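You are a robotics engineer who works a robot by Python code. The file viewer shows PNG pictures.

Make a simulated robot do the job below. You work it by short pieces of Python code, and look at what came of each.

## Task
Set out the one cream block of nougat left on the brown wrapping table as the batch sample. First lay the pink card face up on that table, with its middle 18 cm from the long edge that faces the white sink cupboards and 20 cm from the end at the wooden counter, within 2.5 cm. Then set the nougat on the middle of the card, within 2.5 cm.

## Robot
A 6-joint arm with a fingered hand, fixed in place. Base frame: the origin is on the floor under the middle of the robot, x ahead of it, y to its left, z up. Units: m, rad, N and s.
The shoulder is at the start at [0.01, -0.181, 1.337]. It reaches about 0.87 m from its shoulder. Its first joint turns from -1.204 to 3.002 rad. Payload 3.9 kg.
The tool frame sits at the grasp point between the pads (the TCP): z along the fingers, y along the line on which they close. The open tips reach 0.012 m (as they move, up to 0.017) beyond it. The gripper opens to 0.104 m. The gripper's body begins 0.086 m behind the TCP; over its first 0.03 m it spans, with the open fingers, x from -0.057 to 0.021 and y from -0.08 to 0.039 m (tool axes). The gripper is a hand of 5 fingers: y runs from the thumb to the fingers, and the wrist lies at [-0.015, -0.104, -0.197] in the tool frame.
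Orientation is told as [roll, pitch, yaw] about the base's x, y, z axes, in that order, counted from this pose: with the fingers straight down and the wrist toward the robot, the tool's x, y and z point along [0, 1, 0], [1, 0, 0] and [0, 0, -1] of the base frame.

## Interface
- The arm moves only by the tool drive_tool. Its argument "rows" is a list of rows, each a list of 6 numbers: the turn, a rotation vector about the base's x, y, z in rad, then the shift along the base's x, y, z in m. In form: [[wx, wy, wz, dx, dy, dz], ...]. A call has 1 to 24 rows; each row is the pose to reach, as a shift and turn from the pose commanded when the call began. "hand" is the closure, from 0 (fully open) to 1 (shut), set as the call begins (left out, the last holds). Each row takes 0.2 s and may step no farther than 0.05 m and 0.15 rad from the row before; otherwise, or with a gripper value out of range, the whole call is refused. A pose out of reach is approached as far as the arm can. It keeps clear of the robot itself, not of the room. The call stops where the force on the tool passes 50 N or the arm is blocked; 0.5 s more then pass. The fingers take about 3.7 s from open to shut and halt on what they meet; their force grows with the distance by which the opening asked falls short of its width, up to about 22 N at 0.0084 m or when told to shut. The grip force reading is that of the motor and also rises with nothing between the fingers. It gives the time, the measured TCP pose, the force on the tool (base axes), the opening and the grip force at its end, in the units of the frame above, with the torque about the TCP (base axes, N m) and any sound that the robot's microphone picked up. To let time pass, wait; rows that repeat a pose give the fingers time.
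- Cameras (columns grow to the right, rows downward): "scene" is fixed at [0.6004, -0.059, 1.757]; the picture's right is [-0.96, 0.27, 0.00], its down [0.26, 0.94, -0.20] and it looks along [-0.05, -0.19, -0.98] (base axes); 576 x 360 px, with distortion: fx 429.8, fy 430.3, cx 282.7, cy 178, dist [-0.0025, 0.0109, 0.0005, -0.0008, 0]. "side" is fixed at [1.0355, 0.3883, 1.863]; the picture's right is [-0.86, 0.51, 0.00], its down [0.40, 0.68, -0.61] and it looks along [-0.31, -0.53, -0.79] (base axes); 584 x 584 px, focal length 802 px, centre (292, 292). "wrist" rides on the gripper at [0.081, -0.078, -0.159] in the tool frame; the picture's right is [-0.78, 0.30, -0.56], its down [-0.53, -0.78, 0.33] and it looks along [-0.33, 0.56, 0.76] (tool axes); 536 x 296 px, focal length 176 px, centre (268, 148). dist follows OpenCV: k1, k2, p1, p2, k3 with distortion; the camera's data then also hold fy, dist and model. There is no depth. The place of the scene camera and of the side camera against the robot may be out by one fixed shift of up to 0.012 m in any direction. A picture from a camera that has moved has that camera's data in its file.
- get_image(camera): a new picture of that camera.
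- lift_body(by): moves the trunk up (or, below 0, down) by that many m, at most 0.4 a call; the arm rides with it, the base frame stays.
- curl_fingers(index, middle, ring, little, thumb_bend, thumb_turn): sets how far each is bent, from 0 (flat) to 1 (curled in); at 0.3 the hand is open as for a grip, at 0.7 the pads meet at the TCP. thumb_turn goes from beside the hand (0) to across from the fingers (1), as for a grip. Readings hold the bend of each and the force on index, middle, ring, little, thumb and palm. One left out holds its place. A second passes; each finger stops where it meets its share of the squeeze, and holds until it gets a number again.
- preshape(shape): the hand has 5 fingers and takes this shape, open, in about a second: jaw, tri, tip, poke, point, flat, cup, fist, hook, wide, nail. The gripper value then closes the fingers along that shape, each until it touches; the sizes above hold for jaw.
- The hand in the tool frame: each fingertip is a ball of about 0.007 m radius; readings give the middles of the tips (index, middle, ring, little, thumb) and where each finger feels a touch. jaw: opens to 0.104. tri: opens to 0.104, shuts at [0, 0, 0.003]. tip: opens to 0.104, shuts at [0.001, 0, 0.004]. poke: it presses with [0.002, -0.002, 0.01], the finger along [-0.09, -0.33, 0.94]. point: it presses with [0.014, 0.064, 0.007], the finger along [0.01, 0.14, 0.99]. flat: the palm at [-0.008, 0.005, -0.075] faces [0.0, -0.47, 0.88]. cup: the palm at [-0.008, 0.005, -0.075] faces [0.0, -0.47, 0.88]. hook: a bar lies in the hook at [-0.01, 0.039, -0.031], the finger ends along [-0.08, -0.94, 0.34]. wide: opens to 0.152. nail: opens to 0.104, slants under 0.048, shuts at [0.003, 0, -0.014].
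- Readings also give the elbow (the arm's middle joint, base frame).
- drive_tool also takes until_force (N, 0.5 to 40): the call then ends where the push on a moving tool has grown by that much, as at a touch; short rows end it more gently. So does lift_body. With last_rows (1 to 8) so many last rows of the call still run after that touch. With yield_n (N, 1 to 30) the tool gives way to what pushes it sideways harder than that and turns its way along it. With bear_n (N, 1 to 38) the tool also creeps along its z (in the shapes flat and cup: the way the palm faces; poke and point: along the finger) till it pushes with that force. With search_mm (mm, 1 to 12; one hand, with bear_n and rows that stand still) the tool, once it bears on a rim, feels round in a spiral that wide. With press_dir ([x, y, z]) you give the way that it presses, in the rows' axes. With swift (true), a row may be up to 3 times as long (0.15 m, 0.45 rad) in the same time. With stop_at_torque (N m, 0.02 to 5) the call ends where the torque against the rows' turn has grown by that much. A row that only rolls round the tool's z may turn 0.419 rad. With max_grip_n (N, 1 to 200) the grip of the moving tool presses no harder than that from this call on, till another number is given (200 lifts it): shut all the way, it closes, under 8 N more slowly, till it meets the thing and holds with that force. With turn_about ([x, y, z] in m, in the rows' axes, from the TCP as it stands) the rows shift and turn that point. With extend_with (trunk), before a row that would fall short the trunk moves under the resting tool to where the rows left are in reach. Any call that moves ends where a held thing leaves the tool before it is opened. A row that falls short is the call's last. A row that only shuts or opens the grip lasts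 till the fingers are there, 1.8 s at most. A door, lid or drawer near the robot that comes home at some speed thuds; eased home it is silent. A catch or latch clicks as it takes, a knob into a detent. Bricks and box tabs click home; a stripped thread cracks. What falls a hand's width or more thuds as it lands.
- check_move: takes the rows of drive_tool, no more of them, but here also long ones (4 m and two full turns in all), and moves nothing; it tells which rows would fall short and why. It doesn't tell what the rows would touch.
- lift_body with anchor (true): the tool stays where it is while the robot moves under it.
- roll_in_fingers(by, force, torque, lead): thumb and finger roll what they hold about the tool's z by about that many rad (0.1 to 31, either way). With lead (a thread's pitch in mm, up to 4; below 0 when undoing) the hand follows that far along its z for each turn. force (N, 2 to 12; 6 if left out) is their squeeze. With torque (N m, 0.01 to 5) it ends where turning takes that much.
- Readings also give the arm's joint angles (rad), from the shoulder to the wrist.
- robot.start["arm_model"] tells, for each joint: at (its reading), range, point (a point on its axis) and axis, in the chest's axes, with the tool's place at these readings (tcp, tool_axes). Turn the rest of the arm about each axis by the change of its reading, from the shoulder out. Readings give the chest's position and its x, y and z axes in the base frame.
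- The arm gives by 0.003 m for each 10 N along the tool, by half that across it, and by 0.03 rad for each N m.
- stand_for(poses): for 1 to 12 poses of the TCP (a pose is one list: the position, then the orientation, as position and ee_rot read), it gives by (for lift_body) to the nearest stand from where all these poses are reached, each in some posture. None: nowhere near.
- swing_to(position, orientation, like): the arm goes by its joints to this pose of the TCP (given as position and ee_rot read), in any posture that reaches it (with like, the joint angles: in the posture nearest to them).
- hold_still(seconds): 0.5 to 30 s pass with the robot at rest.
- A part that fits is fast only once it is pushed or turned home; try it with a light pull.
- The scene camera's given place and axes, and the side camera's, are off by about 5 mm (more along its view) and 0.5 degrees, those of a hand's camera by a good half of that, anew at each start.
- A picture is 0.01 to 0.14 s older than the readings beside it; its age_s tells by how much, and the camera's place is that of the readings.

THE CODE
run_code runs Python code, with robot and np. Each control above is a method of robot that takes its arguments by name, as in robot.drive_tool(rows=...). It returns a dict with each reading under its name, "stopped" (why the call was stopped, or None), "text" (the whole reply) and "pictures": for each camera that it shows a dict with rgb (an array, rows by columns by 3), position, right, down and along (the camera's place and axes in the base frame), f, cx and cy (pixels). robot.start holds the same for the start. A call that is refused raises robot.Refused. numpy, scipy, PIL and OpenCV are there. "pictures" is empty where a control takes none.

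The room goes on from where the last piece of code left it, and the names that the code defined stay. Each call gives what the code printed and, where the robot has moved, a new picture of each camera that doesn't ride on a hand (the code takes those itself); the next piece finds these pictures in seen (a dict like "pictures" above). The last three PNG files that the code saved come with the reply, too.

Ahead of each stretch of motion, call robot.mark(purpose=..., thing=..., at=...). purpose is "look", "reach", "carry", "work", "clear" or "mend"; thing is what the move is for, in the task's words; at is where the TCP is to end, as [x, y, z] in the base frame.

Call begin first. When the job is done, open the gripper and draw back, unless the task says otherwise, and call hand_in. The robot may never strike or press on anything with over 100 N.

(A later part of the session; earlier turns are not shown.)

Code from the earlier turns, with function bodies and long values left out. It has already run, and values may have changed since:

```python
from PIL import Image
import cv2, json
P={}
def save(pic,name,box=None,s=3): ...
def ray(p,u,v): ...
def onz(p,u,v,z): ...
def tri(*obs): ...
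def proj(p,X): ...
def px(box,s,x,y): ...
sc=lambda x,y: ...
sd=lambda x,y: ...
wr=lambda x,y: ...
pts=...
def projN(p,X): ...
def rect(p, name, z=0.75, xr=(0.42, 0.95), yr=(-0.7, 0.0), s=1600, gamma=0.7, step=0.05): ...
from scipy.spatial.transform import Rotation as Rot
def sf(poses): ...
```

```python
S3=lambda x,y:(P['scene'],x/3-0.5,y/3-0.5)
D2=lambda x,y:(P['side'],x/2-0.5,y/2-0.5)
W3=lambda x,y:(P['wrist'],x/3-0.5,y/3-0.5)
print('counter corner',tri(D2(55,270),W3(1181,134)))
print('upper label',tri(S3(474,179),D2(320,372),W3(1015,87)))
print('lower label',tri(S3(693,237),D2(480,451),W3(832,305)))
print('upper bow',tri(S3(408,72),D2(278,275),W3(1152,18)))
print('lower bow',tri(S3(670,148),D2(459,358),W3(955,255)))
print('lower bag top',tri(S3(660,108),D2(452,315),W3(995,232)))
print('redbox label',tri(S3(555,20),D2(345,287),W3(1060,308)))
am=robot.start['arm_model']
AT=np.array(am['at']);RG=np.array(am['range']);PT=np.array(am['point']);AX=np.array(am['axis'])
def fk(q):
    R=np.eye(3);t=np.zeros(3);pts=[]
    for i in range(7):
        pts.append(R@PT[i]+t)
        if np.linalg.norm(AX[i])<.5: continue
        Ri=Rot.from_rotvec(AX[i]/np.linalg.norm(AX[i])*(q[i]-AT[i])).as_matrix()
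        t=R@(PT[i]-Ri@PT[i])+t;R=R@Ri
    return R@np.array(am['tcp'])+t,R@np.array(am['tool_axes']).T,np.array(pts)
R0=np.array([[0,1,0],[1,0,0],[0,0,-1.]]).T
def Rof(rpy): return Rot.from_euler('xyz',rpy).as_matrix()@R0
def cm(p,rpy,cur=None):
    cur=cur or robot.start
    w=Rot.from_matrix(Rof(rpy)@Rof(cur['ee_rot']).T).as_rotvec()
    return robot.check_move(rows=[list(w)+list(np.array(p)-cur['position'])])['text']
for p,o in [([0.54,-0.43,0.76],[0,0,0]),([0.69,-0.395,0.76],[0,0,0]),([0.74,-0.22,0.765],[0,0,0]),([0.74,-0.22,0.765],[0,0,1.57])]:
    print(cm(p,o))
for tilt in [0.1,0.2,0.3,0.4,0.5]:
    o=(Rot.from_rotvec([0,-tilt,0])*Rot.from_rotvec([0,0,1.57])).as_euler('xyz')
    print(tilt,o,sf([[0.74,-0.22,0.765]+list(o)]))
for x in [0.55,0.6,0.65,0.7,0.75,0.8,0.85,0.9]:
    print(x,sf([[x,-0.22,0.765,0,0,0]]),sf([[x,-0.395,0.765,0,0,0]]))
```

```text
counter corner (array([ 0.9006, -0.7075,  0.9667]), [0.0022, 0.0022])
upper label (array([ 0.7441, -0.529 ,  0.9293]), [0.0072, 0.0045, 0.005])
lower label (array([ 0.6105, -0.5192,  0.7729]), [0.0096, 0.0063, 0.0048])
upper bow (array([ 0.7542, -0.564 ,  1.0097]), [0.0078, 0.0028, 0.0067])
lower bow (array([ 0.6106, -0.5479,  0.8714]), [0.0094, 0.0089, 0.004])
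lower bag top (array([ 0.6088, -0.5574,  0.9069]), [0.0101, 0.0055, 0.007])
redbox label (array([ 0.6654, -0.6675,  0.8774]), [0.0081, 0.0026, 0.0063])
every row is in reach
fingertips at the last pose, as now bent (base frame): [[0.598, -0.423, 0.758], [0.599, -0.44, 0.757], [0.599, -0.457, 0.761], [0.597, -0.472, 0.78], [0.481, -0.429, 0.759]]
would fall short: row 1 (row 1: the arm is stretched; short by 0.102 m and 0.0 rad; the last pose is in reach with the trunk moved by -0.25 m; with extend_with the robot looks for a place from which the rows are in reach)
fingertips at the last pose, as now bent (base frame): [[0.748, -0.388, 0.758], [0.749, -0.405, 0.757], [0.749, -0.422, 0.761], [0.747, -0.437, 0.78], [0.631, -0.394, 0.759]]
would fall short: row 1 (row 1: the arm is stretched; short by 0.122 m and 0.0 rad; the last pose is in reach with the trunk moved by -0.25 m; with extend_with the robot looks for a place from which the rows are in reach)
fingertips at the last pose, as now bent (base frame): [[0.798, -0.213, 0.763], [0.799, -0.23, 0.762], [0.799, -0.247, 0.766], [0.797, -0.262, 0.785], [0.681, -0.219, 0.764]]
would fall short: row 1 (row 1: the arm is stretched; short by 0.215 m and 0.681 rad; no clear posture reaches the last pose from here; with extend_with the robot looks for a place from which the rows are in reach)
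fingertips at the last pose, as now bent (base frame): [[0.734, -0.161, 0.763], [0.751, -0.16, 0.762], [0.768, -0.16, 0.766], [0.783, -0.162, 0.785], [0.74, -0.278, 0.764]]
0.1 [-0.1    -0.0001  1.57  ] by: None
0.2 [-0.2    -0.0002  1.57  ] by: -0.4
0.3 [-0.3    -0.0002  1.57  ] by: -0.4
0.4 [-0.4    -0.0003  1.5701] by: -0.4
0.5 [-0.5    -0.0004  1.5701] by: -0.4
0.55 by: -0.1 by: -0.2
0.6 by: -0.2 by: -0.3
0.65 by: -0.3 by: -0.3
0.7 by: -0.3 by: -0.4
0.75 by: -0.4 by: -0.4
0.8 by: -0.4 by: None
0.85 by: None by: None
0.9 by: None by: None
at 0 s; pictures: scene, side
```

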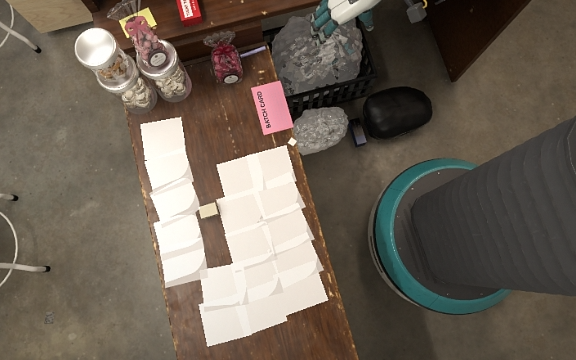

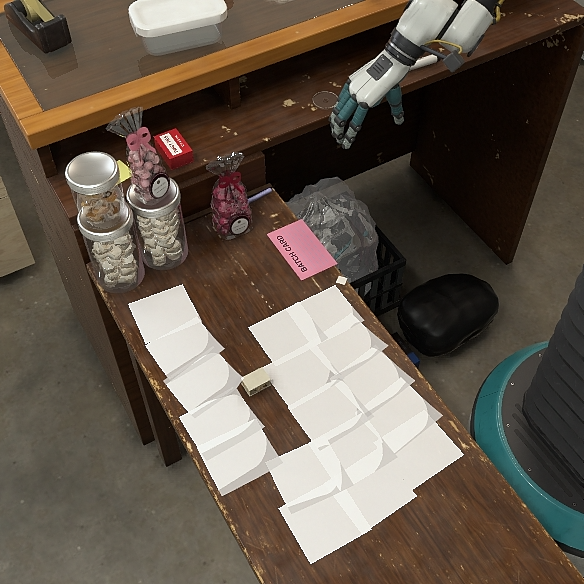

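```python
from scipy.optimize import least_squares
C0=np.array(robot.start['chest position']);CA=np.array(robot.start['chest axes']).T
J=[0,1,3,4,5,6]
def ik(p,R,dz,q0,C=None):
    C=C0+[0,0,dz] if C is None else C
    def f(x):
        q=np.zeros(7);q[J]=x;t,Rt,_=fk(q)
        return np.r_[(CA@t+C-p),0.3*Rot.from_matrix(CA@Rt@R.T).as_rotvec()]
    s=least_squares(f,np.clip(np.array(q0)[J],RG[J,0]+1e-3,RG[J,1]-1e-3),bounds=(RG[J,0],RG[J,1]))
    q=np.zeros(7);q[J]=s.x;pts=fk(q)[2]@CA.T+C
    return q,np.linalg.norm(s.fun),pts
def path(wps,q0,n=6,show=True):
    q=np.array(q0)
    for (p0,Ra,d0),(p1,Rb,d1) in zip(wps[:-1],wps[1:]):
        w=Rot.from_matrix(Rb@Ra.T).as_rotvec()
        for s in np.linspace(0,1,n+1)[1:]:
            p=np.array(p0)*(1-s)+np.array(p1)*s
            q,e,pts=ik(p,Rot.from_rotvec(w*s).as_matrix()@Ra,d0*(1-s)+d1*s,q)
            if show: print(p.round(3),q[J].round(2),'err %.3f'%e,'elb',pts[3].round(2),'wr',pts[5].round(2))
        print('--')
    return q
def Rty(tilt,yaw): return (Rot.from_rotvec([0,-tilt,0])*Rot.from_rotvec([0,0,yaw])).as_matrix()@R0
p0=robot.start['position']
for dz in [-0.3,-0.4]:
    print('DZ',dz)
    path([(p0,R0,0),(p0,R0,dz),([0.54,-0.43,0.76],R0,dz),([0.69,-0.395,0.76],R0,dz),([0.69,-0.395,0.82],R0,dz),([0.74,-0.22,0.765],Rty(0.4,1.57),dz)],AT,n=4)
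```

```text
DZ -0.3
[ 0.354 -0.496  0.894] [-0.61  1.46  1.85  0.85 -0.48  0.66] err 0.046 elb [ 0.01 -0.51  1.22] wr [ 0.29 -0.51  1.07]
[ 0.354 -0.496  0.894] [-0.3   1.49  1.87  1.19 -0.82  0.42] err 0.077 elb [ 0.03 -0.51  1.15] wr [ 0.34 -0.51  1.08]
[ 0.354 -0.496  0.894] [-0.02  1.53  1.87  1.37 -1.11  0.33] err 0.088 elb [ 0.04 -0.51  1.1 ] wr [ 0.36 -0.51  1.1 ]
[ 0.354 -0.496  0.894] [ 0.25  1.55  1.87  1.48 -1.35  0.3 ] err 0.082 elb [ 0.04 -0.51  1.04] wr [ 0.35 -0.51  1.12]
--
[ 0.4   -0.479  0.861] [ 0.1   1.52  1.93  1.35 -1.17  0.39] err 0.048 elb [ 0.04 -0.51  1.02] wr [ 0.35 -0.49  1.07]
[ 0.447 -0.463  0.827] [-0.03  1.49  1.97  1.21 -1.01  0.48] err 0.009 elb [ 0.04 -0.51  1.01] wr [ 0.35 -0.48  1.03]
[ 0.493 -0.446  0.794] [ 0.33  0.91  1.84  0.86 -1.43  0.21] err 0.000 elb [ 0.11 -0.44  0.85] wr [ 0.39 -0.46  0.99]
[ 0.54 -0.43  0.76] [ 0.49  0.64  1.64  0.63 -1.48  0.04] err 0.000 elb [ 0.16 -0.38  0.82] wr [ 0.44 -0.45  0.96]
--
[ 0.578 -0.421  0.76 ] [ 0.63  0.52  1.48  0.52 -1.48 -0.05] err 0.000 elb [ 0.2  -0.35  0.82] wr [ 0.47 -0.44  0.96]
[ 0.615 -0.412  0.76 ] [ 0.77  0.43  1.28  0.43 -1.43 -0.12] err 0.000 elb [ 0.24 -0.32  0.84] wr [ 0.51 -0.43  0.96]
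[ 0.652 -0.404  0.76 ] [ 0.91  0.35  1.05  0.35 -1.34 -0.18] err 0.000 elb [ 0.27 -0.3   0.87] wr [ 0.55 -0.42  0.96]
[ 0.69  -0.395  0.76 ] [ 1.09  0.3   0.72  0.29 -1.2  -0.24] err 0.000 elb [ 0.31 -0.28  0.92] wr [ 0.59 -0.41  0.96]
--
[ 0.69  -0.395  0.775] [ 1.11  0.3   0.74  0.28 -1.23 -0.23] err 0.000 elb [ 0.31 -0.28  0.92] wr [ 0.59 -0.41  0.97]
[ 0.69  -0.395  0.79 ] [ 1.12  0.3   0.76  0.28 -1.26 -0.23] err 0.000 elb [ 0.31 -0.28  0.93] wr [ 0.59 -0.41  0.99]
[ 0.69  -0.395  0.805] [ 1.14  0.3   0.77  0.27 -1.29 -0.22] err 0.000 elb [ 0.31 -0.28  0.93] wr [ 0.59 -0.41  1.  ]
[ 0.69  -0.395  0.82 ] [ 1.16  0.3   0.78  0.27 -1.32 -0.22] err 0.000 elb [ 0.31 -0.28  0.94] wr [ 0.59 -0.41  1.02]
--
[ 0.702 -0.351  0.806] [ 1.14  0.27  0.79  0.44 -1.31 -0.6 ] err 0.000 elb [ 0.31 -0.27  0.93] wr [ 0.59 -0.39  1.  ]
[ 0.715 -0.308  0.792] [ 1.21  0.24  0.64  0.59 -1.29 -1.04] err 0.000 elb [ 0.32 -0.26  0.95] wr [ 0.61 -0.38  0.98]
[ 0.727 -0.264  0.779] [ 1.36  0.19  0.31  0.69 -1.26 -1.53] err 0.011 elb [ 0.33 -0.24  1.  ] wr [ 0.63 -0.35  0.96]
[ 0.74  -0.22   0.765] [ 1.35  0.14  0.32  0.72 -1.35 -1.87] err 0.034 elb [ 0.34 -0.23  0.99] wr [ 0.64 -0.31  0.95]
--
DZ -0.4
[ 0.354 -0.496  0.894] [-0.51  1.47  1.86  0.98 -0.6   0.55] err 0.059 elb [ 0.02 -0.51  1.19] wr [ 0.31 -0.5   1.07]
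[ 0.354 -0.496  0.894] [-0.11  1.52  1.87  1.32 -1.02  0.35] err 0.087 elb [ 0.04 -0.51  1.12] wr [ 0.35 -0.51  1.1 ]
[ 0.354 -0.496  0.894] [ 0.25  1.55  1.87  1.48 -1.35  0.3 ] err 0.082 elb [ 0.04 -0.51  1.04] wr [ 0.35 -0.51  1.12]
[ 0.354 -0.496  0.894] [ 0.56  1.57  1.87  1.58 -1.58  0.29] err 0.050 elb [ 0.04 -0.51  0.95] wr [ 0.3  -0.51  1.12]
--
[ 0.4   -0.479  0.861] [ 0.41  1.55  1.93  1.48 -1.41  0.36] err 0.029 elb [ 0.04 -0.51  0.94] wr [ 0.33 -0.49  1.07]
[ 0.447 -0.463  0.827] [ 0.26  1.52  1.97  1.37 -1.24  0.42] err 0.001 elb [ 0.04 -0.51  0.93] wr [ 0.34 -0.48  1.02]
[ 0.493 -0.446  0.794] [ 0.6   0.91  1.85  0.92 -1.69  0.22] err 0.000 elb [ 0.15 -0.44  0.79] wr [ 0.39 -0.46  0.99]
[ 0.54 -0.43  0.76] [ 0.7   0.66  1.68  0.67 -1.71  0.07] err 0.000 elb [ 0.2  -0.39  0.76] wr [ 0.44 -0.45  0.96]
--
[ 0.578 -0.421  0.76 ] [ 0.83  0.53  1.51  0.53 -1.7  -0.03] err 0.000 elb [ 0.24 -0.35  0.77] wr [ 0.47 -0.44  0.96]
[ 0.615 -0.412  0.76 ] [ 0.95  0.44  1.32  0.42 -1.64 -0.11] err 0.000 elb [ 0.27 -0.32  0.79] wr [ 0.51 -0.43  0.96]
[ 0.652 -0.404  0.76 ] [ 1.07  0.36  1.08  0.33 -1.54 -0.17] err 0.000 elb [ 0.3  -0.3   0.82] wr [ 0.55 -0.42  0.96]
[ 0.69  -0.395  0.76 ] [ 1.24  0.3   0.77  0.25 -1.39 -0.22] err 0.000 elb [ 0.32 -0.28  0.86] wr [ 0.59 -0.41  0.96]
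--
[ 0.69  -0.395  0.775] [ 1.27  0.3   0.76  0.25 -1.41 -0.22] err 0.000 elb [ 0.32 -0.28  0.87] wr [ 0.59 -0.41  0.97]
[ 0.69  -0.395  0.79 ] [ 1.3   0.3   0.75  0.24 -1.42 -0.22] err 0.000 elb [ 0.32 -0.28  0.88] wr [ 0.59 -0.41  0.99]
[ 0.69  -0.395  0.805] [ 1.33  0.3   0.73  0.23 -1.44 -0.22] err 0.000 elb [ 0.33 -0.28  0.89] wr [ 0.59 -0.41  1.  ]
[ 0.69  -0.395  0.82 ] [ 1.37  0.29  0.7   0.22 -1.45 -0.22] err 0.000 elb [ 0.33 -0.28  0.9 ] wr [ 0.59 -0.41  1.02]
--
[ 0.702 -0.351  0.806] [ 1.33  0.27  0.76  0.4  -1.45 -0.57] err 0.000 elb [ 0.33 -0.27  0.89] wr [ 0.59 -0.39  1.  ]
[ 0.715 -0.308  0.792] [ 1.37  0.24  0.65  0.55 -1.44 -0.97] err 0.000 elb [ 0.33 -0.26  0.9 ] wr [ 0.61 -0.38  0.98]
[ 0.727 -0.264  0.779] [ 1.52  0.19  0.31  0.64 -1.38 -1.44] err 0.008 elb [ 0.34 -0.24  0.95] wr [ 0.63 -0.35  0.96]
[ 0.74  -0.22   0.765] [ 1.5   0.14  0.32  0.7  -1.47 -1.78] err 0.030 elb [ 0.34 -0.23  0.94] wr [ 0.64 -0.32  0.95]
--
at 0 s; pictures: none, as the robot has not moved
```

```python
from scipy.spatial.transform import Slerp
from scipy.interpolate import CubicSpline
cur=robot.start
cmdp=np.array(cur['position']);cmdR=Rof(cur['ee_rot'])
def mkrows(p,R,n,via=None,ease=True,rspan=(0,1)):
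    p=np.array(p,float);w=Rot.from_matrix(R@cmdR.T).as_rotvec()
    t=np.arange(1,n+1)/n;s=(1-np.cos(np.pi*t))/2 if ease else t
    ctrl=[cmdp]+[np.array(v,float) for v in (via or [])]+[p]
    def bez(u):
        c=list(ctrl)
        while len(c)>1:c=[a*(1-u)+b*u for a,b in zip(c[:-1],c[1:])]
        return c[0]
    return [[float(x) for x in np.r_[w*np.clip((u-rspan[0])/(rspan[1]-rspan[0]),0,1),bez(u)-cmdp]] for u in s]
def show(r):
    print({k:r[k] for k in r if k not in('pictures','text')})
def go(p,R,n,via=None,ease=True,rspan=(0,1),**kw):
    global cur,cmdp,cmdR
    rows=mkrows(p,R,n,via,ease,rspan)
    cur=robot.drive_tool(rows=rows,**kw);print(cur['text'])
    if cur['stopped'] or 'bear_n' in kw or np.linalg.norm(np.array(cur['position'])-p)>0.004:
        cmdp=np.array(cur['position']);cmdR=Rof(cur['ee_rot'])
    else: cmdp=np.array(p,float);cmdR=R
    return cur
def wpic(): return robot.get_image(camera='wrist')['pictures']['wrist']
Rc=Rty(0,0.4);pa=[0.540,-0.425,0.82]
rows=mkrows(pa,Rc,14,via=[[0.47,-0.425,0.88]])
ck=robot.check_move(rows=rows)['text'];print(ck)
if ck.startswith('every row'):
    robot.mark(purpose='reach',thing='pink card',at=[0.540,-0.425,0.765])
    go(pa,Rc,14,via=[[0.47,-0.425,0.88]],hand=0.72)
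    W1=wpic();save(W1,'c.png',s=3)
```

```text
every row is in reach
fingertips at the last pose, as now bent (base frame): [[0.592, -0.396, 0.818], [0.599, -0.411, 0.817], [0.606, -0.427, 0.821], [0.61, -0.442, 0.84], [0.486, -0.447, 0.819]]
t: 3.9
position: [0.5406, -0.4241, 0.8199]
ee_rot: [0.002, -0.001, 0.4]
ft_force: [0.4, -0.1, 0.1]
ft_torque: [-0.01, -0.02, 0.0]
width: 0.029
gripper_force: 0.1
shape: jaw
bend: [0.59, 0.58, 0.59, 0.59, 0.59, 1.0]
finger forces: [0.0, 0.1, 0.0, 0.1, 0.0, 0.0]
fingertips: [[0.0061, 0.0206, 0.0043], [-0.0114, 0.0217, 0.0038], [-0.0268, 0.0228, -0.0001], [-0.043, 0.0245, -0.0122], [0.0005, -0.0218, 0.0024]]
joint angles: [0.501, 0.473, 0.0, 0.955, 0.862, -1.023, -0.808]
elbow: [0.1772, -0.3331, 1.0924]
joints allow a turn about the tool's z of: [2.094, -0.175]
trunk travel left (down, up): [-0.439, 0.018]
chest position: [-0.0291, -0.0059, 1.3371]
chest axes: [[1.0, 0.0, -0.0024], [0.0, 1.0, 0.0034], [0.0024, -0.0034, 1.0]]
at 4 s; pictures: scene, side, c.png
```

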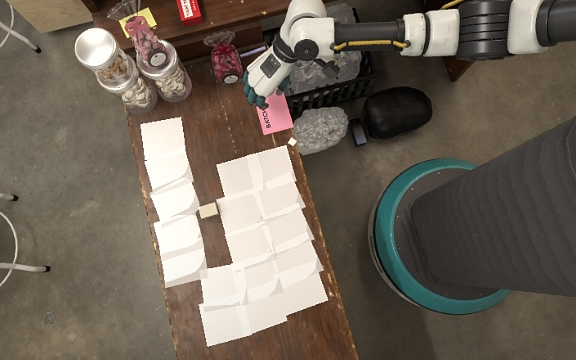

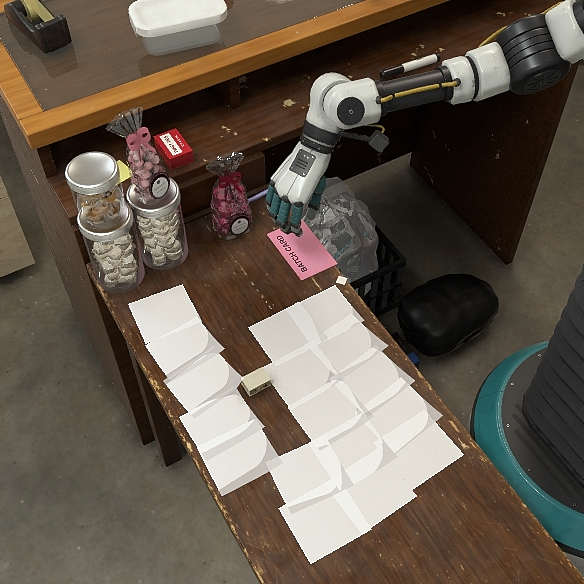

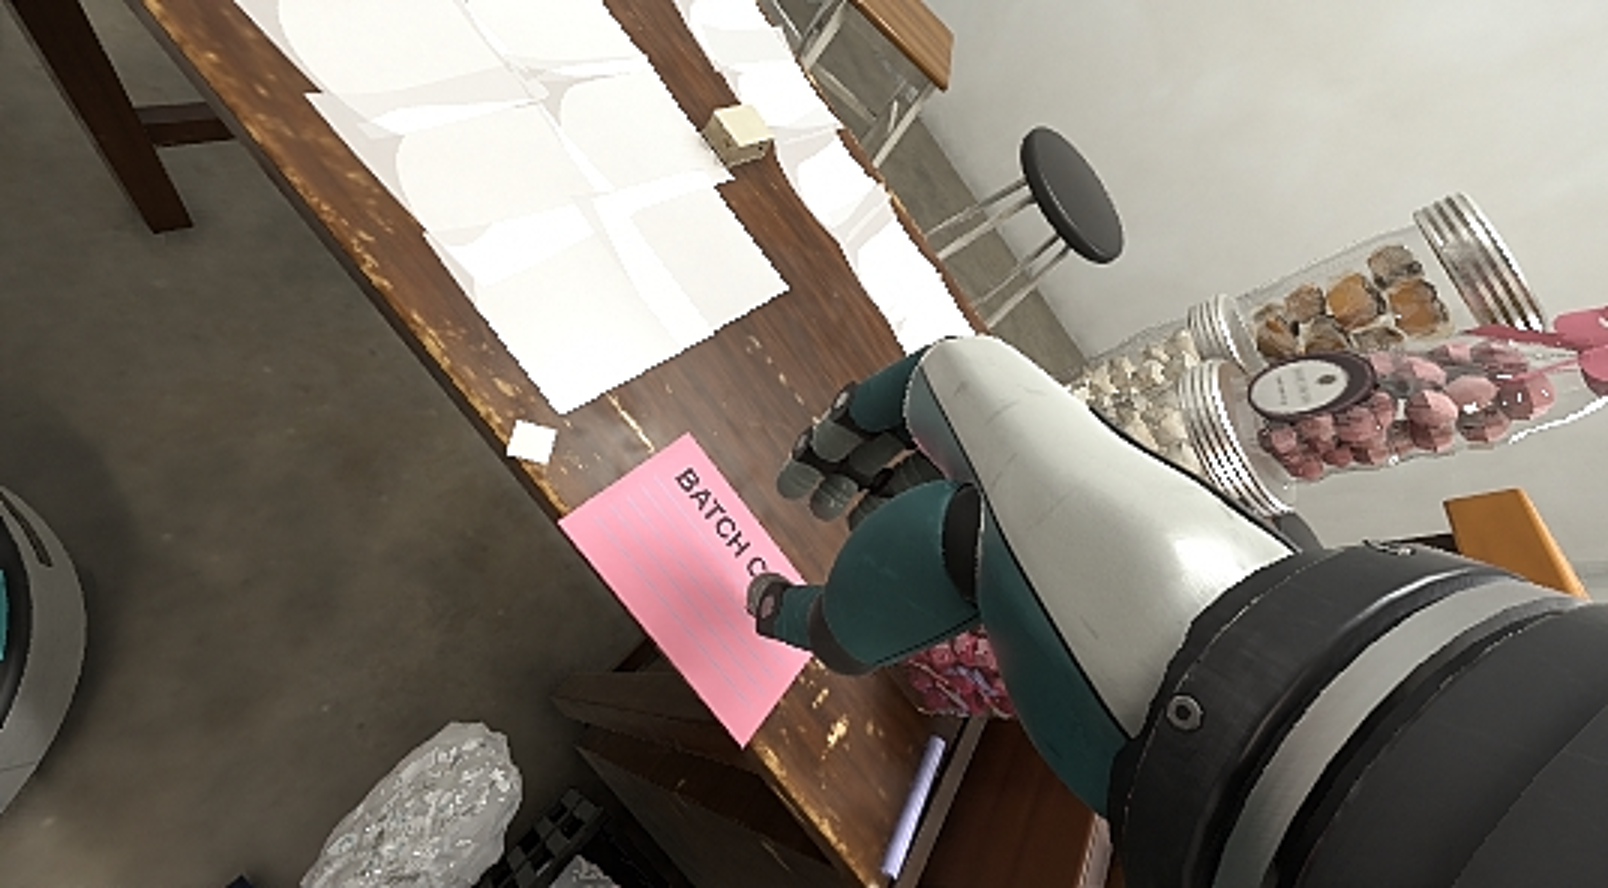

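```python
w1=lambda x,y:(W1,x/3-0.5,y/3-0.5)
for k,o in {'c_near_-y':w1(743,749),'c_near_+y':w1(557,523),'c_far_+y':w1(689,432),'paper':w1(561,415),'scrap':w1(532,442),'chip':w1(836,735)}.items():
    print(k,tri(pts[k][2],o),tri(pts[k][1],o)[0],onz(*o,0.75),onz(*o,0.76))
robot.mark(purpose='reach',thing='pink card',at=[0.540,-0.425,0.765])
cur=robot.lift_body(by=-0.36,anchor=True);print(cur['text'])
cmdp=np.array(cur['position']);cmdR=Rof(cur['ee_rot'])
W2=wpic();save(W2,'c.png',s=3)
```

```text
c_near_-y (array([ 0.5007, -0.4903,  0.7467]), [0.0002, 0.0002]) [ 0.4999 -0.4892  0.7502] [ 0.4997 -0.4886  0.75  ] [ 0.4969 -0.4839  0.76  ]
c_near_+y (array([ 0.5007, -0.3651,  0.7469]), [0.0004, 0.0004]) [ 0.4996 -0.3644  0.7492] [ 0.4997 -0.3649  0.75  ] [ 0.497  -0.3656  0.76  ]
c_far_+y (array([ 0.5772, -0.3645,  0.7459]), [0.0001, 0.0001]) [ 0.5758 -0.3643  0.7477] [ 0.5747 -0.3647  0.75  ] [ 0.5687 -0.3654  0.76  ]
paper (array([ 0.5318, -0.3263,  0.7436]), [0.0004, 0.0004]) [ 0.5294 -0.3266  0.7485] [ 0.5292 -0.3274  0.75  ] [ 0.5252 -0.3297  0.76  ]
scrap (array([ 0.5145, -0.3305,  0.7438]), [0.0004, 0.0004]) [ 0.5132 -0.3303  0.7462] [ 0.5124 -0.3315  0.75  ] [ 0.5091 -0.3336  0.76  ]
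chip (array([ 0.5374, -0.5246,  0.7474]), [0.0005, 0.0005]) [ 0.5386 -0.5268  0.7451] [ 0.536  -0.5226  0.75  ] [ 0.5317 -0.5164  0.76  ]
t: 10.0
position: [0.5405, -0.4249, 0.8212]
ee_rot: [0.0, -0.001, 0.4]
ft_force: [-0.6, -0.3, 0.6]
ft_torque: [0.02, 0.01, -0.01]
width: 0.029
gripper_force: 0.0
shape: jaw
bend: [0.59, 0.58, 0.59, 0.59, 0.59, 1.0]
finger forces: [0.0, 0.1, 0.1, 0.0, 0.0, 0.0]
fingertips: [[0.0061, 0.0206, 0.0043], [-0.0114, 0.0217, 0.0038], [-0.0268, 0.0228, -0.0001], [-0.043, 0.0245, -0.0122], [0.0005, -0.0218, 0.0024]]
joint angles: [0.794, 1.318, 0.0, 1.953, 1.491, -1.41, 0.016]
elbow: [0.1622, -0.502, 0.8838]
trunk travel left (down, up): [-0.079, 0.378]
chest position: [0.0689, -0.0044, 0.9584]
chest axes: [[0.9322, 0.0014, -0.3621], [0.0, 1.0, 0.004], [0.3621, -0.0037, 0.9321]]
at 10 s; pictures: scene, side, c.png
```

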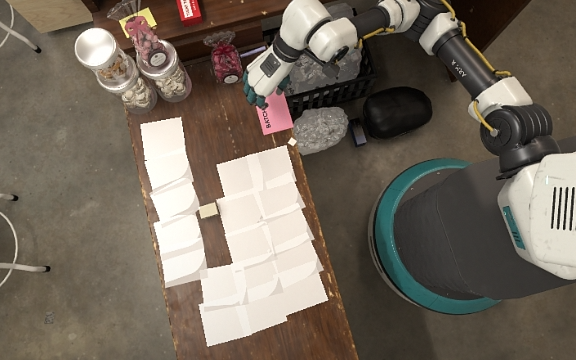

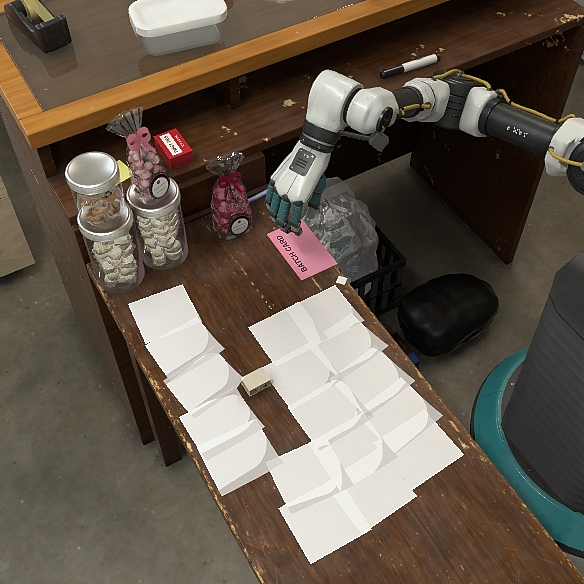

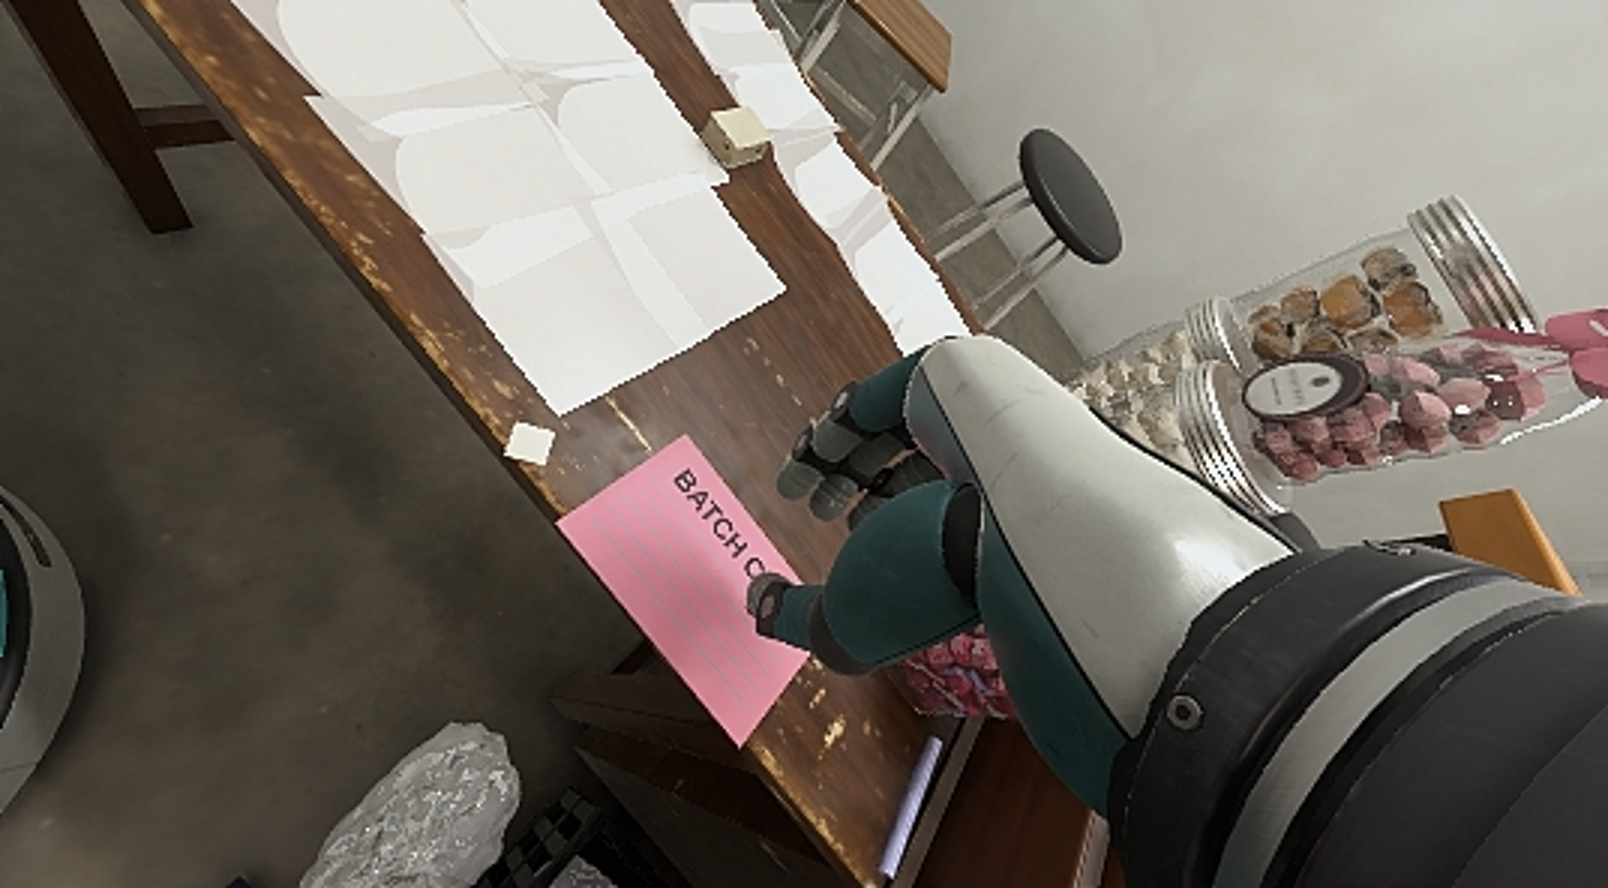

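```python
Rc=Rof([0,-0.04,0.4])
print(cm([0.695,-0.395,0.758],[0,-0.04,0.4],cur))
go([0.540,-0.427,0.775],Rc,4)
go([0.540,-0.427,0.750],Rc,10,ease=False,until_force=2.0)
W3p=wpic();save(W3p,'c.png',s=3)
```

```text
every row is in reach
fingertips at the last pose, as now bent (base frame): [[0.712, -0.381, 0.754], [0.72, -0.396, 0.754], [0.726, -0.411, 0.758], [0.733, -0.425, 0.77], [0.675, -0.403, 0.753]]
t: 11.8
position: [0.5418, -0.4247, 0.7909]
ee_rot: [-0.002, -0.024, 0.402]
ft_force: [0.2, 0.2, 0.1]
ft_torque: [0.05, 0.02, -0.03]
width: 0.029
gripper_force: 0.1
shape: jaw
bend: [0.59, 0.58, 0.59, 0.59, 0.59, 1.0]
finger forces: [0.0, 0.1, 0.2, 0.0, 0.0, 0.0]
fingertips: [[0.0061, 0.0206, 0.0043], [-0.0114, 0.0217, 0.0038], [-0.0268, 0.0228, -0.0001], [-0.043, 0.0245, -0.0122], [0.0005, -0.0218, 0.0024]]
joint angles: [0.497, 1.583, 0.0, 1.972, 1.625, -1.016, 0.003]
elbow: [0.1345, -0.5131, 0.9506]
out of reach, approached as far as the arm can: row 3 (row 3: the arm can't take that pose from this posture; short by 0.009 m and 0.017 rad)
joints allow a turn about the tool's z of: [0.0, -0.873]
trunk travel left (down, up): [-0.079, 0.378]
chest position: [0.0696, -0.0042, 0.9578]
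chest axes: [[0.9319, 0.0014, -0.3627], [0.0, 1.0, 0.0039], [0.3627, -0.0036, 0.9319]]
t: 12.7
position: [0.5435, -0.424, 0.7878]
ee_rot: [0.001, -0.024, 0.402]
ft_force: [-0.1, 0.4, 0.6]
ft_torque: [-0.01, 0.02, 0.03]
width: 0.029
gripper_force: 0.1
shape: jaw
bend: [0.59, 0.58, 0.59, 0.59, 0.59, 1.0]
finger forces: [0.1, 0.0, 0.0, 0.1, 0.0, 0.1]
fingertips: [[0.0061, 0.0206, 0.0043], [-0.0114, 0.0217, 0.0038], [-0.0268, 0.0228, -0.0001], [-0.043, 0.0245, -0.0122], [0.0005, -0.0218, 0.0024]]
joint angles: [0.546, 1.51, 0.0, 1.972, 1.574, -1.086, 0.007]
elbow: [0.1358, -0.5106, 0.9269]
out of reach, approached as far as the arm can: row 2 (row 2: the arm can't take that pose from this posture; short by 0.005 m and 0.0 rad)
joints allow a turn about the tool's z of: [0.0, -0.873]
trunk travel left (down, up): [-0.079, 0.378]
chest position: [0.0693, -0.0042, 0.9564]
chest axes: [[0.9312, 0.0014, -0.3646], [0.0, 1.0, 0.0039], [0.3646, -0.0037, 0.9312]]
at 13 s; pictures: scene, side, c.png
```

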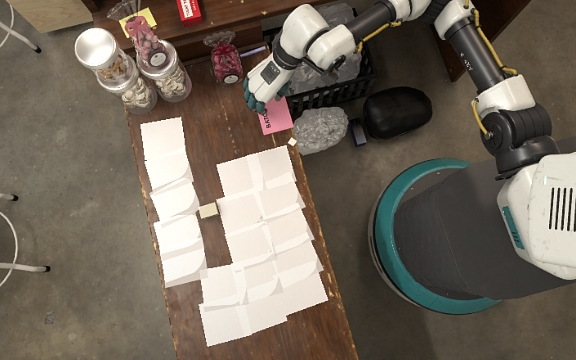

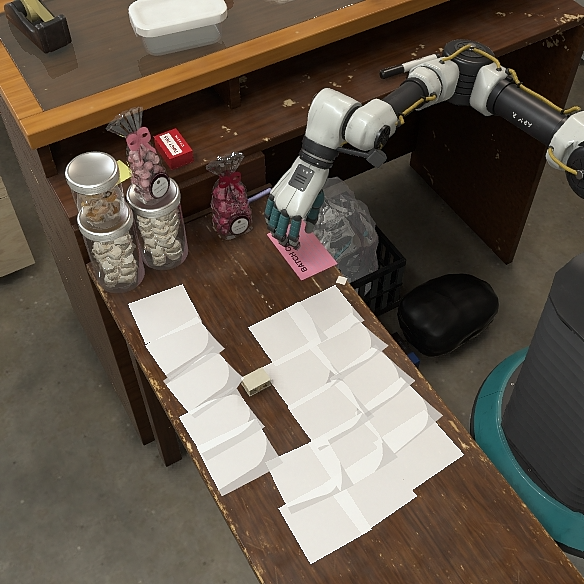

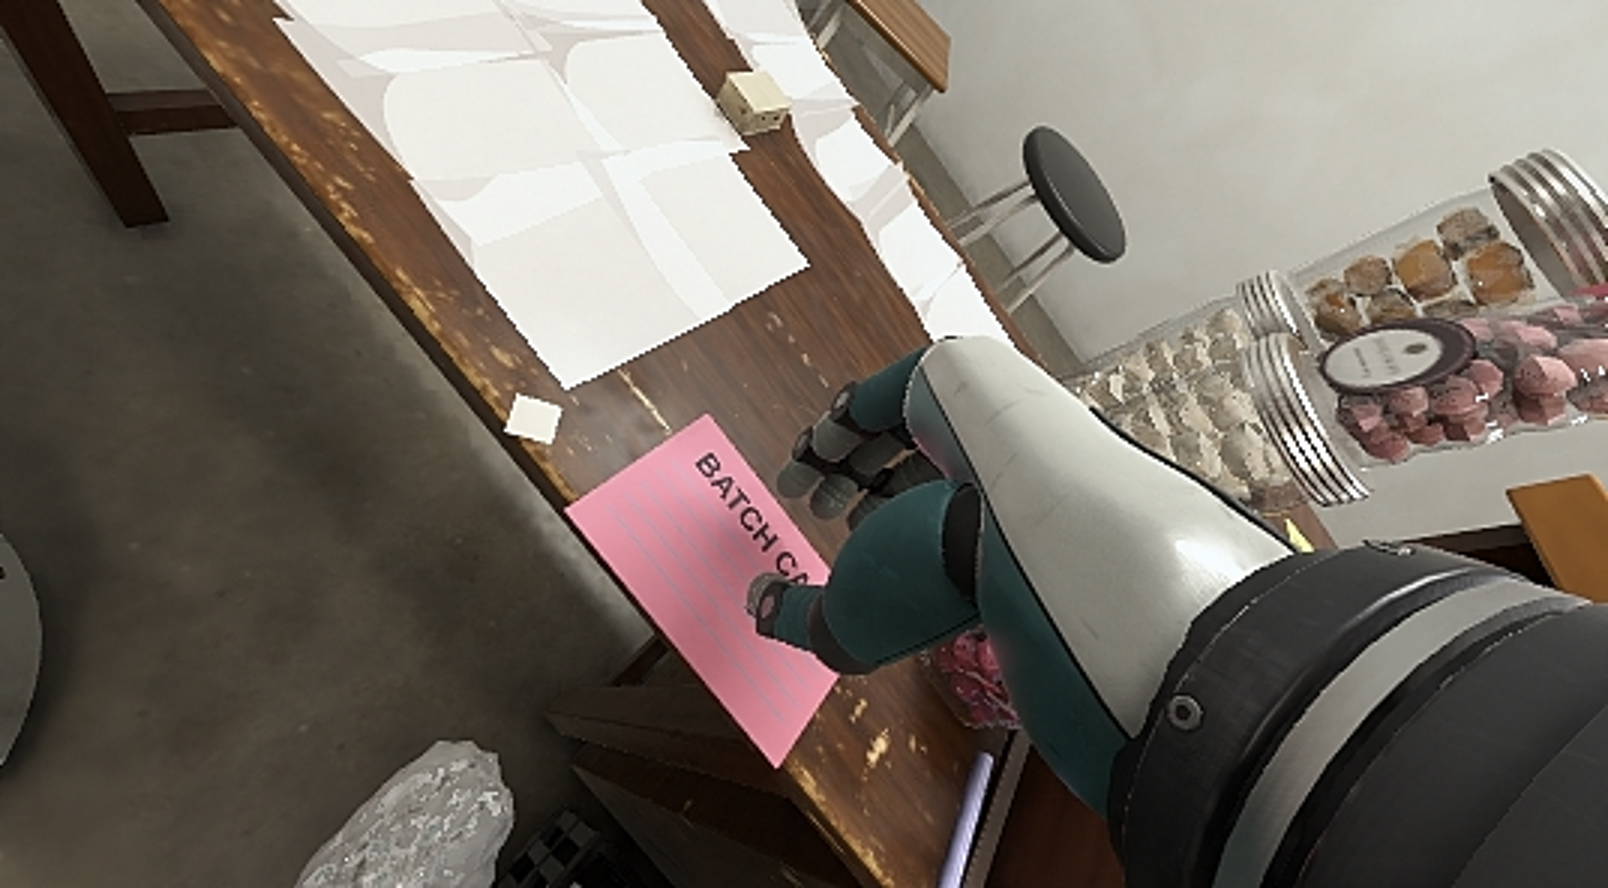

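```python
CA0=CA.copy()
def setchest(r):
    global C0,CA
    C0=np.array(r['chest position']);CA=np.array(r['chest axes']).T
for e in [0.05,0.3,0.6,1.0,1.4,1.6,1.8,1.9,1.97,2.1,2.3]:
    q=AT.copy();q[3]=e;t,Rt,pp=fk(q);wr_=t+Rt@[-0.015,-0.104,-0.197]
    print(e,np.linalg.norm(wr_-pp[1]).round(3))
setchest(cur);q0=cur['joint angles']
Rn=Rof(cur['ee_rot'])
print('now')
path([(cur['position'],Rn,0),([0.54,-0.427,0.758],Rc,0),([0.692,-0.395,0.758],Rc,0),([0.692,-0.395,0.82],Rc,0),([0.745,-0.218,0.76],Rty(0.3,1.57),0)],[0.794, 1.318, 0.0, 1.953, 1.491, -1.41, 0.016],n=4)
for p in [[0.54,-0.427,0.755],[0.545,-0.427,0.755],[0.545,-0.41,0.755]]:
  for yaw in [0,0.2,0.4,0.6]:
    print(p,yaw,cm(p,[0,-0.04,yaw],cur).split('\n')[0])
print(sf([[0.54,-0.427,0.755,0,-0.04,0.4],[0.692,-0.395,0.755,0,-0.04,0.4]]))
```

```text
0.05 0.64
0.3 0.645
0.6 0.638
1.0 0.607
1.4 0.552
1.6 0.517
1.8 0.476
1.9 0.453
1.97 0.437
2.1 0.406
2.3 0.354
now
[ 0.543 -0.425  0.78 ] [ 0.47  1.59  1.96  1.64 -0.98 -0.02] err 0.004 elb [ 0.14 -0.51  0.95] wr [ 0.45 -0.48  0.98]
[ 0.542 -0.426  0.773] [ 0.44  1.59  1.95  1.63 -0.96 -0.02] err 0.006 elb [ 0.14 -0.51  0.95] wr [ 0.45 -0.48  0.97]
[ 0.541 -0.426  0.765] [ 0.42  1.58  1.95  1.62 -0.94 -0.03] err 0.007 elb [ 0.14 -0.51  0.95] wr [ 0.45 -0.48  0.96]
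[ 0.54  -0.427  0.758] [ 0.4   1.58  1.95  1.62 -0.92 -0.03] err 0.009 elb [ 0.14 -0.51  0.95] wr [ 0.45 -0.48  0.95]
--
[ 0.578 -0.419  0.758] [ 0.78  1.08  1.87  1.28 -1.41 -0.08] err 0.000 elb [ 0.2  -0.47  0.81] wr [ 0.48 -0.48  0.95]
[ 0.616 -0.411  0.758] [ 0.98  0.83  1.73  1.08 -1.61 -0.19] err 0.000 elb [ 0.26 -0.42  0.78] wr [ 0.52 -0.47  0.95]
[ 0.654 -0.403  0.758] [ 1.13  0.66  1.57  0.91 -1.67 -0.29] err 0.000 elb [ 0.31 -0.38  0.77] wr [ 0.56 -0.46  0.95]
[ 0.692 -0.395  0.758] [ 1.26  0.54  1.38  0.77 -1.67 -0.39] err 0.000 elb [ 0.35 -0.35  0.79] wr [ 0.59 -0.45  0.95]
--
[ 0.692 -0.395  0.774] [ 1.29  0.54  1.38  0.77 -1.7  -0.38] err 0.000 elb [ 0.35 -0.35  0.79] wr [ 0.59 -0.45  0.97]
[ 0.692 -0.395  0.789] [ 1.33  0.53  1.37  0.76 -1.73 -0.38] err 0.000 elb [ 0.36 -0.35  0.8 ] wr [ 0.59 -0.45  0.98]
[ 0.692 -0.395  0.804] [ 1.37  0.53  1.36  0.76 -1.76 -0.38] err 0.000 elb [ 0.36 -0.35  0.81] wr [ 0.59 -0.45  1.  ]
[ 0.692 -0.395  0.82 ] [ 1.4   0.53  1.35  0.75 -1.79 -0.37] err 0.000 elb [ 0.37 -0.35  0.82] wr [ 0.59 -0.45  1.01]
--
[ 0.705 -0.351  0.805] [ 1.4   0.45  1.34  0.81 -1.79 -0.62] err 0.000 elb [ 0.38 -0.32  0.81] wr [ 0.62 -0.43  1.  ]
[ 0.718 -0.306  0.79 ] [ 1.42  0.37  1.28  0.84 -1.81 -0.88] err 0.000 elb [ 0.39 -0.3   0.81] wr [ 0.64 -0.4   0.98]
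[ 0.732 -0.262  0.775] [ 1.47  0.28  1.17  0.84 -1.84 -1.16] err 0.000 elb [ 0.4  -0.27  0.82] wr [ 0.67 -0.36  0.97]
[ 0.745 -0.218  0.76 ] [ 1.54  0.18  1.    0.8  -1.87 -1.47] err 0.000 elb [ 0.42 -0.24  0.84] wr [ 0.7  -0.32  0.95]
--
[0.54, -0.427, 0.755] 0 would fall short: row 1 (row 1: the arm can't take that pose from this posture; short by 0.031 m and 0.367 rad; the last pose is in reach with the trunk moved by 0.05 m; with extend_with the robot looks for a place from which the rows are in reach)
[0.54, -0.427, 0.755] 0.2 would fall short: row 1 (row 1: the arm can't take that pose from this posture; short by 0.03 m and 0.192 rad; the last pose is in reach with the trunk moved by 0.05 m; with extend_with the robot looks for a place from which the rows are in reach)
[0.54, -0.427, 0.755] 0.4 would fall short: row 1 (row 1: the arm can't take that pose from this posture; short by 0.028 m and 0.017 rad; another posture of the arm reaches the last pose; with extend_with the robot looks for a place from which the rows are in reach)
[0.54, -0.427, 0.755] 0.6 every row is in reach
[0.545, -0.427, 0.755] 0 would fall short: row 1 (row 1: the arm can't take that pose from this posture; short by 0.031 m and 0.367 rad; another posture of the arm reaches the last pose; with extend_with the robot looks for a place from which the rows are in reach)
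[0.545, -0.427, 0.755] 0.2 would fall short: row 1 (row 1: the arm can't take that pose from this posture; short by 0.029 m and 0.175 rad; another posture of the arm reaches the last pose; with extend_with the robot looks for a place from which the rows are in reach)
[0.545, -0.427, 0.755] 0.4 would fall short: row 1 (row 1: the arm can't take that pose from this posture; short by 0.011 m and 0.017 rad; another posture of the arm reaches the last pose; with extend_with the robot looks for a place from which the rows are in reach)
[0.545, -0.427, 0.755] 0.6 every row is in reach
[0.545, -0.41, 0.755] 0 would fall short: row 1 (row 1: the arm can't take that pose from this posture; short by 0.032 m and 0.367 rad; another posture of the arm reaches the last pose; with extend_with the robot looks for a place from which the rows are in reach)
[0.545, -0.41, 0.755] 0.2 would fall short: row 1 (row 1: the arm can't take that pose from this posture; short by 0.031 m and 0.175 rad; another posture of the arm reaches the last pose; with extend_with the robot looks for a place from which the rows are in reach)
[0.545, -0.41, 0.755] 0.4 every row is in reach
[0.545, -0.41, 0.755] 0.6 every row is in reach
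by: 0.0
at 13 s; pictures: scene, side
```

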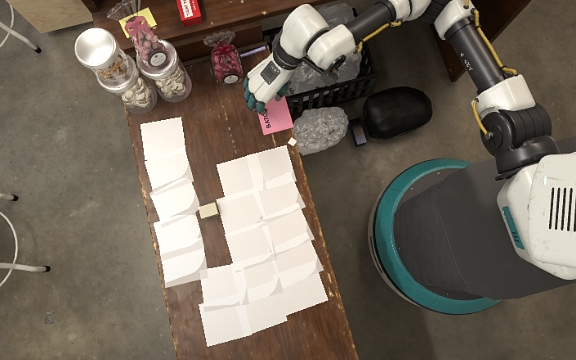

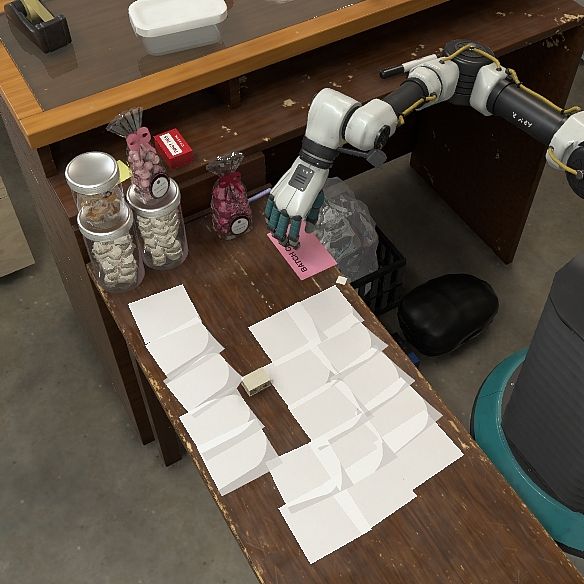

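```python
Rc=Rof([0,-0.035,0.68])
path([(cur['position'],Rn,0),([0.543,-0.420,0.772],Rc,0),([0.543,-0.420,0.755],Rc,0),([0.695,-0.387,0.758],Rc,0)],cur['joint angles'],n=4)
rows=mkrows([0.543,-0.420,0.772],Rc,5)
w=rows[-1][:3]
ck=robot.check_move(rows=rows+[w+list(np.array([0.543,-0.420,0.75])-cmdp),w+list(np.array([0.695,-0.387,0.755])-cmdp)])['text'];print(ck)
if ck.startswith('every row'):
    robot.mark(purpose='reach',thing='pink card',at=[0.543,-0.420,0.758])
    go([0.543,-0.420,0.772],Rc,5)
    if 'out of reach' not in cur['text'] and not cur['stopped']:
        go([0.543,-0.420,0.750],Rc,9,ease=False,until_force=2.0)
    W3p=wpic();save(W3p,'c.png',s=3)
```

```text
[ 0.543 -0.423  0.784] [ 0.54  1.52  1.94  1.65 -1.07 -0.11] err 0.000 elb [ 0.14 -0.51  0.93] wr [ 0.45 -0.49  0.98]
[ 0.543 -0.422  0.78 ] [ 0.61  1.42  1.91  1.64 -1.18 -0.2 ] err 0.000 elb [ 0.15 -0.51  0.9 ] wr [ 0.46 -0.49  0.97]
[ 0.543 -0.421  0.776] [ 0.66  1.36  1.88  1.65 -1.25 -0.29] err 0.000 elb [ 0.16 -0.5   0.88] wr [ 0.46 -0.5   0.97]
[ 0.543 -0.42   0.772] [ 0.7   1.31  1.85  1.66 -1.32 -0.37] err 0.000 elb [ 0.16 -0.5   0.87] wr [ 0.47 -0.5   0.97]
--
[ 0.543 -0.42   0.768] [ 0.68  1.31  1.85  1.66 -1.3  -0.37] err 0.000 elb [ 0.16 -0.5   0.87] wr [ 0.47 -0.5   0.96]
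[ 0.543 -0.42   0.764] [ 0.67  1.31  1.85  1.66 -1.29 -0.38] err 0.000 elb [ 0.16 -0.5   0.87] wr [ 0.47 -0.5   0.96]
[ 0.543 -0.42   0.759] [ 0.66  1.31  1.85  1.66 -1.28 -0.38] err 0.000 elb [ 0.16 -0.5   0.87] wr [ 0.47 -0.5   0.95]
[ 0.543 -0.42   0.755] [ 0.64  1.32  1.85  1.66 -1.27 -0.39] err 0.000 elb [ 0.16 -0.5   0.87] wr [ 0.47 -0.5   0.95]
--
[ 0.581 -0.412  0.756] [ 0.91  0.98  1.74  1.39 -1.58 -0.41] err 0.000 elb [ 0.23 -0.45  0.8 ] wr [ 0.5  -0.49  0.95]
[ 0.619 -0.403  0.756] [ 1.08  0.78  1.59  1.2  -1.71 -0.48] err 0.000 elb [ 0.28 -0.41  0.78] wr [ 0.54 -0.49  0.95]
[ 0.657 -0.395  0.757] [ 1.22  0.64  1.42  1.03 -1.76 -0.58] err 0.000 elb [ 0.33 -0.38  0.79] wr [ 0.58 -0.48  0.95]
[ 0.695 -0.387  0.758] [ 1.37  0.52  1.21  0.88 -1.74 -0.68] err 0.000 elb [ 0.36 -0.35  0.81] wr [ 0.62 -0.47  0.95]
--
every row is in reach
fingertips at the last pose, as now bent (base frame): [[0.707, -0.369, 0.749], [0.719, -0.382, 0.749], [0.729, -0.394, 0.753], [0.74, -0.406, 0.765], [0.678, -0.401, 0.749]]
t: 14.7
position: [0.5435, -0.4196, 0.7708]
ee_rot: [0.004, -0.028, 0.68]
ft_force: [-0.3, 0.6, -0.8]
ft_torque: [0.0, -0.02, -0.02]
width: 0.029
gripper_force: 0.0
shape: jaw
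bend: [0.59, 0.58, 0.59, 0.59, 0.59, 1.0]
finger forces: [0.0, 0.0, 0.0, 0.0, 0.0, 0.0]
fingertips: [[0.0061, 0.0206, 0.0043], [-0.0114, 0.0217, 0.0038], [-0.0268, 0.0228, -0.0001], [-0.043, 0.0245, -0.0122], [0.0005, -0.0218, 0.0024]]
joint angles: [0.724, 1.274, 0.0, 1.861, 1.625, -1.36, -0.351]
elbow: [0.1666, -0.499, 0.8632]
joints allow a turn about the tool's z of: [0.175, -0.524]
trunk travel left (down, up): [-0.079, 0.378]
chest position: [0.0693, -0.0042, 0.9565]
chest axes: [[0.9312, 0.0015, -0.3646], [0.0, 1.0, 0.004], [0.3646, -0.0037, 0.9312]]
t: 16.8
position: [0.5429, -0.4209, 0.7548]
ee_rot: [0.003, -0.028, 0.679]
ft_force: [0.3, -0.5, 1.1]
ft_torque: [-0.02, 0.03, 0.01]
width: 0.029
gripper_force: 0.1
shape: jaw
bend: [0.59, 0.58, 0.59, 0.59, 0.59, 1.0]
finger forces: [0.0, 0.0, 0.0, 0.0, 0.6, 0.1]
fingertips: [[0.0061, 0.0206, 0.0043], [-0.0114, 0.0217, 0.0038], [-0.0268, 0.0228, -0.0001], [-0.043, 0.0245, -0.0122], [0.0005, -0.0218, 0.0024]]
touch: [-, -, -, -, [0.004, -0.0246, 0.012]]
joint angles: [0.684, 1.267, 0.0, 1.859, 1.611, -1.326, -0.365]
elbow: [0.1614, -0.4949, 0.8578]
joints allow a turn about the tool's z of: [0.175, -0.698]
trunk travel left (down, up): [-0.079, 0.378]
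chest position: [0.0693, -0.0042, 0.9564]
chest axes: [[0.9312, 0.0014, -0.3646], [0.0, 1.0, 0.004], [0.3646, -0.0037, 0.9312]]
stopped in row 8: the force on the tool changed by as much as was asked; the commanded pose now lies on the row's line, as far along as the tool got
at 17 s; pictures: scene, side, c.png
```

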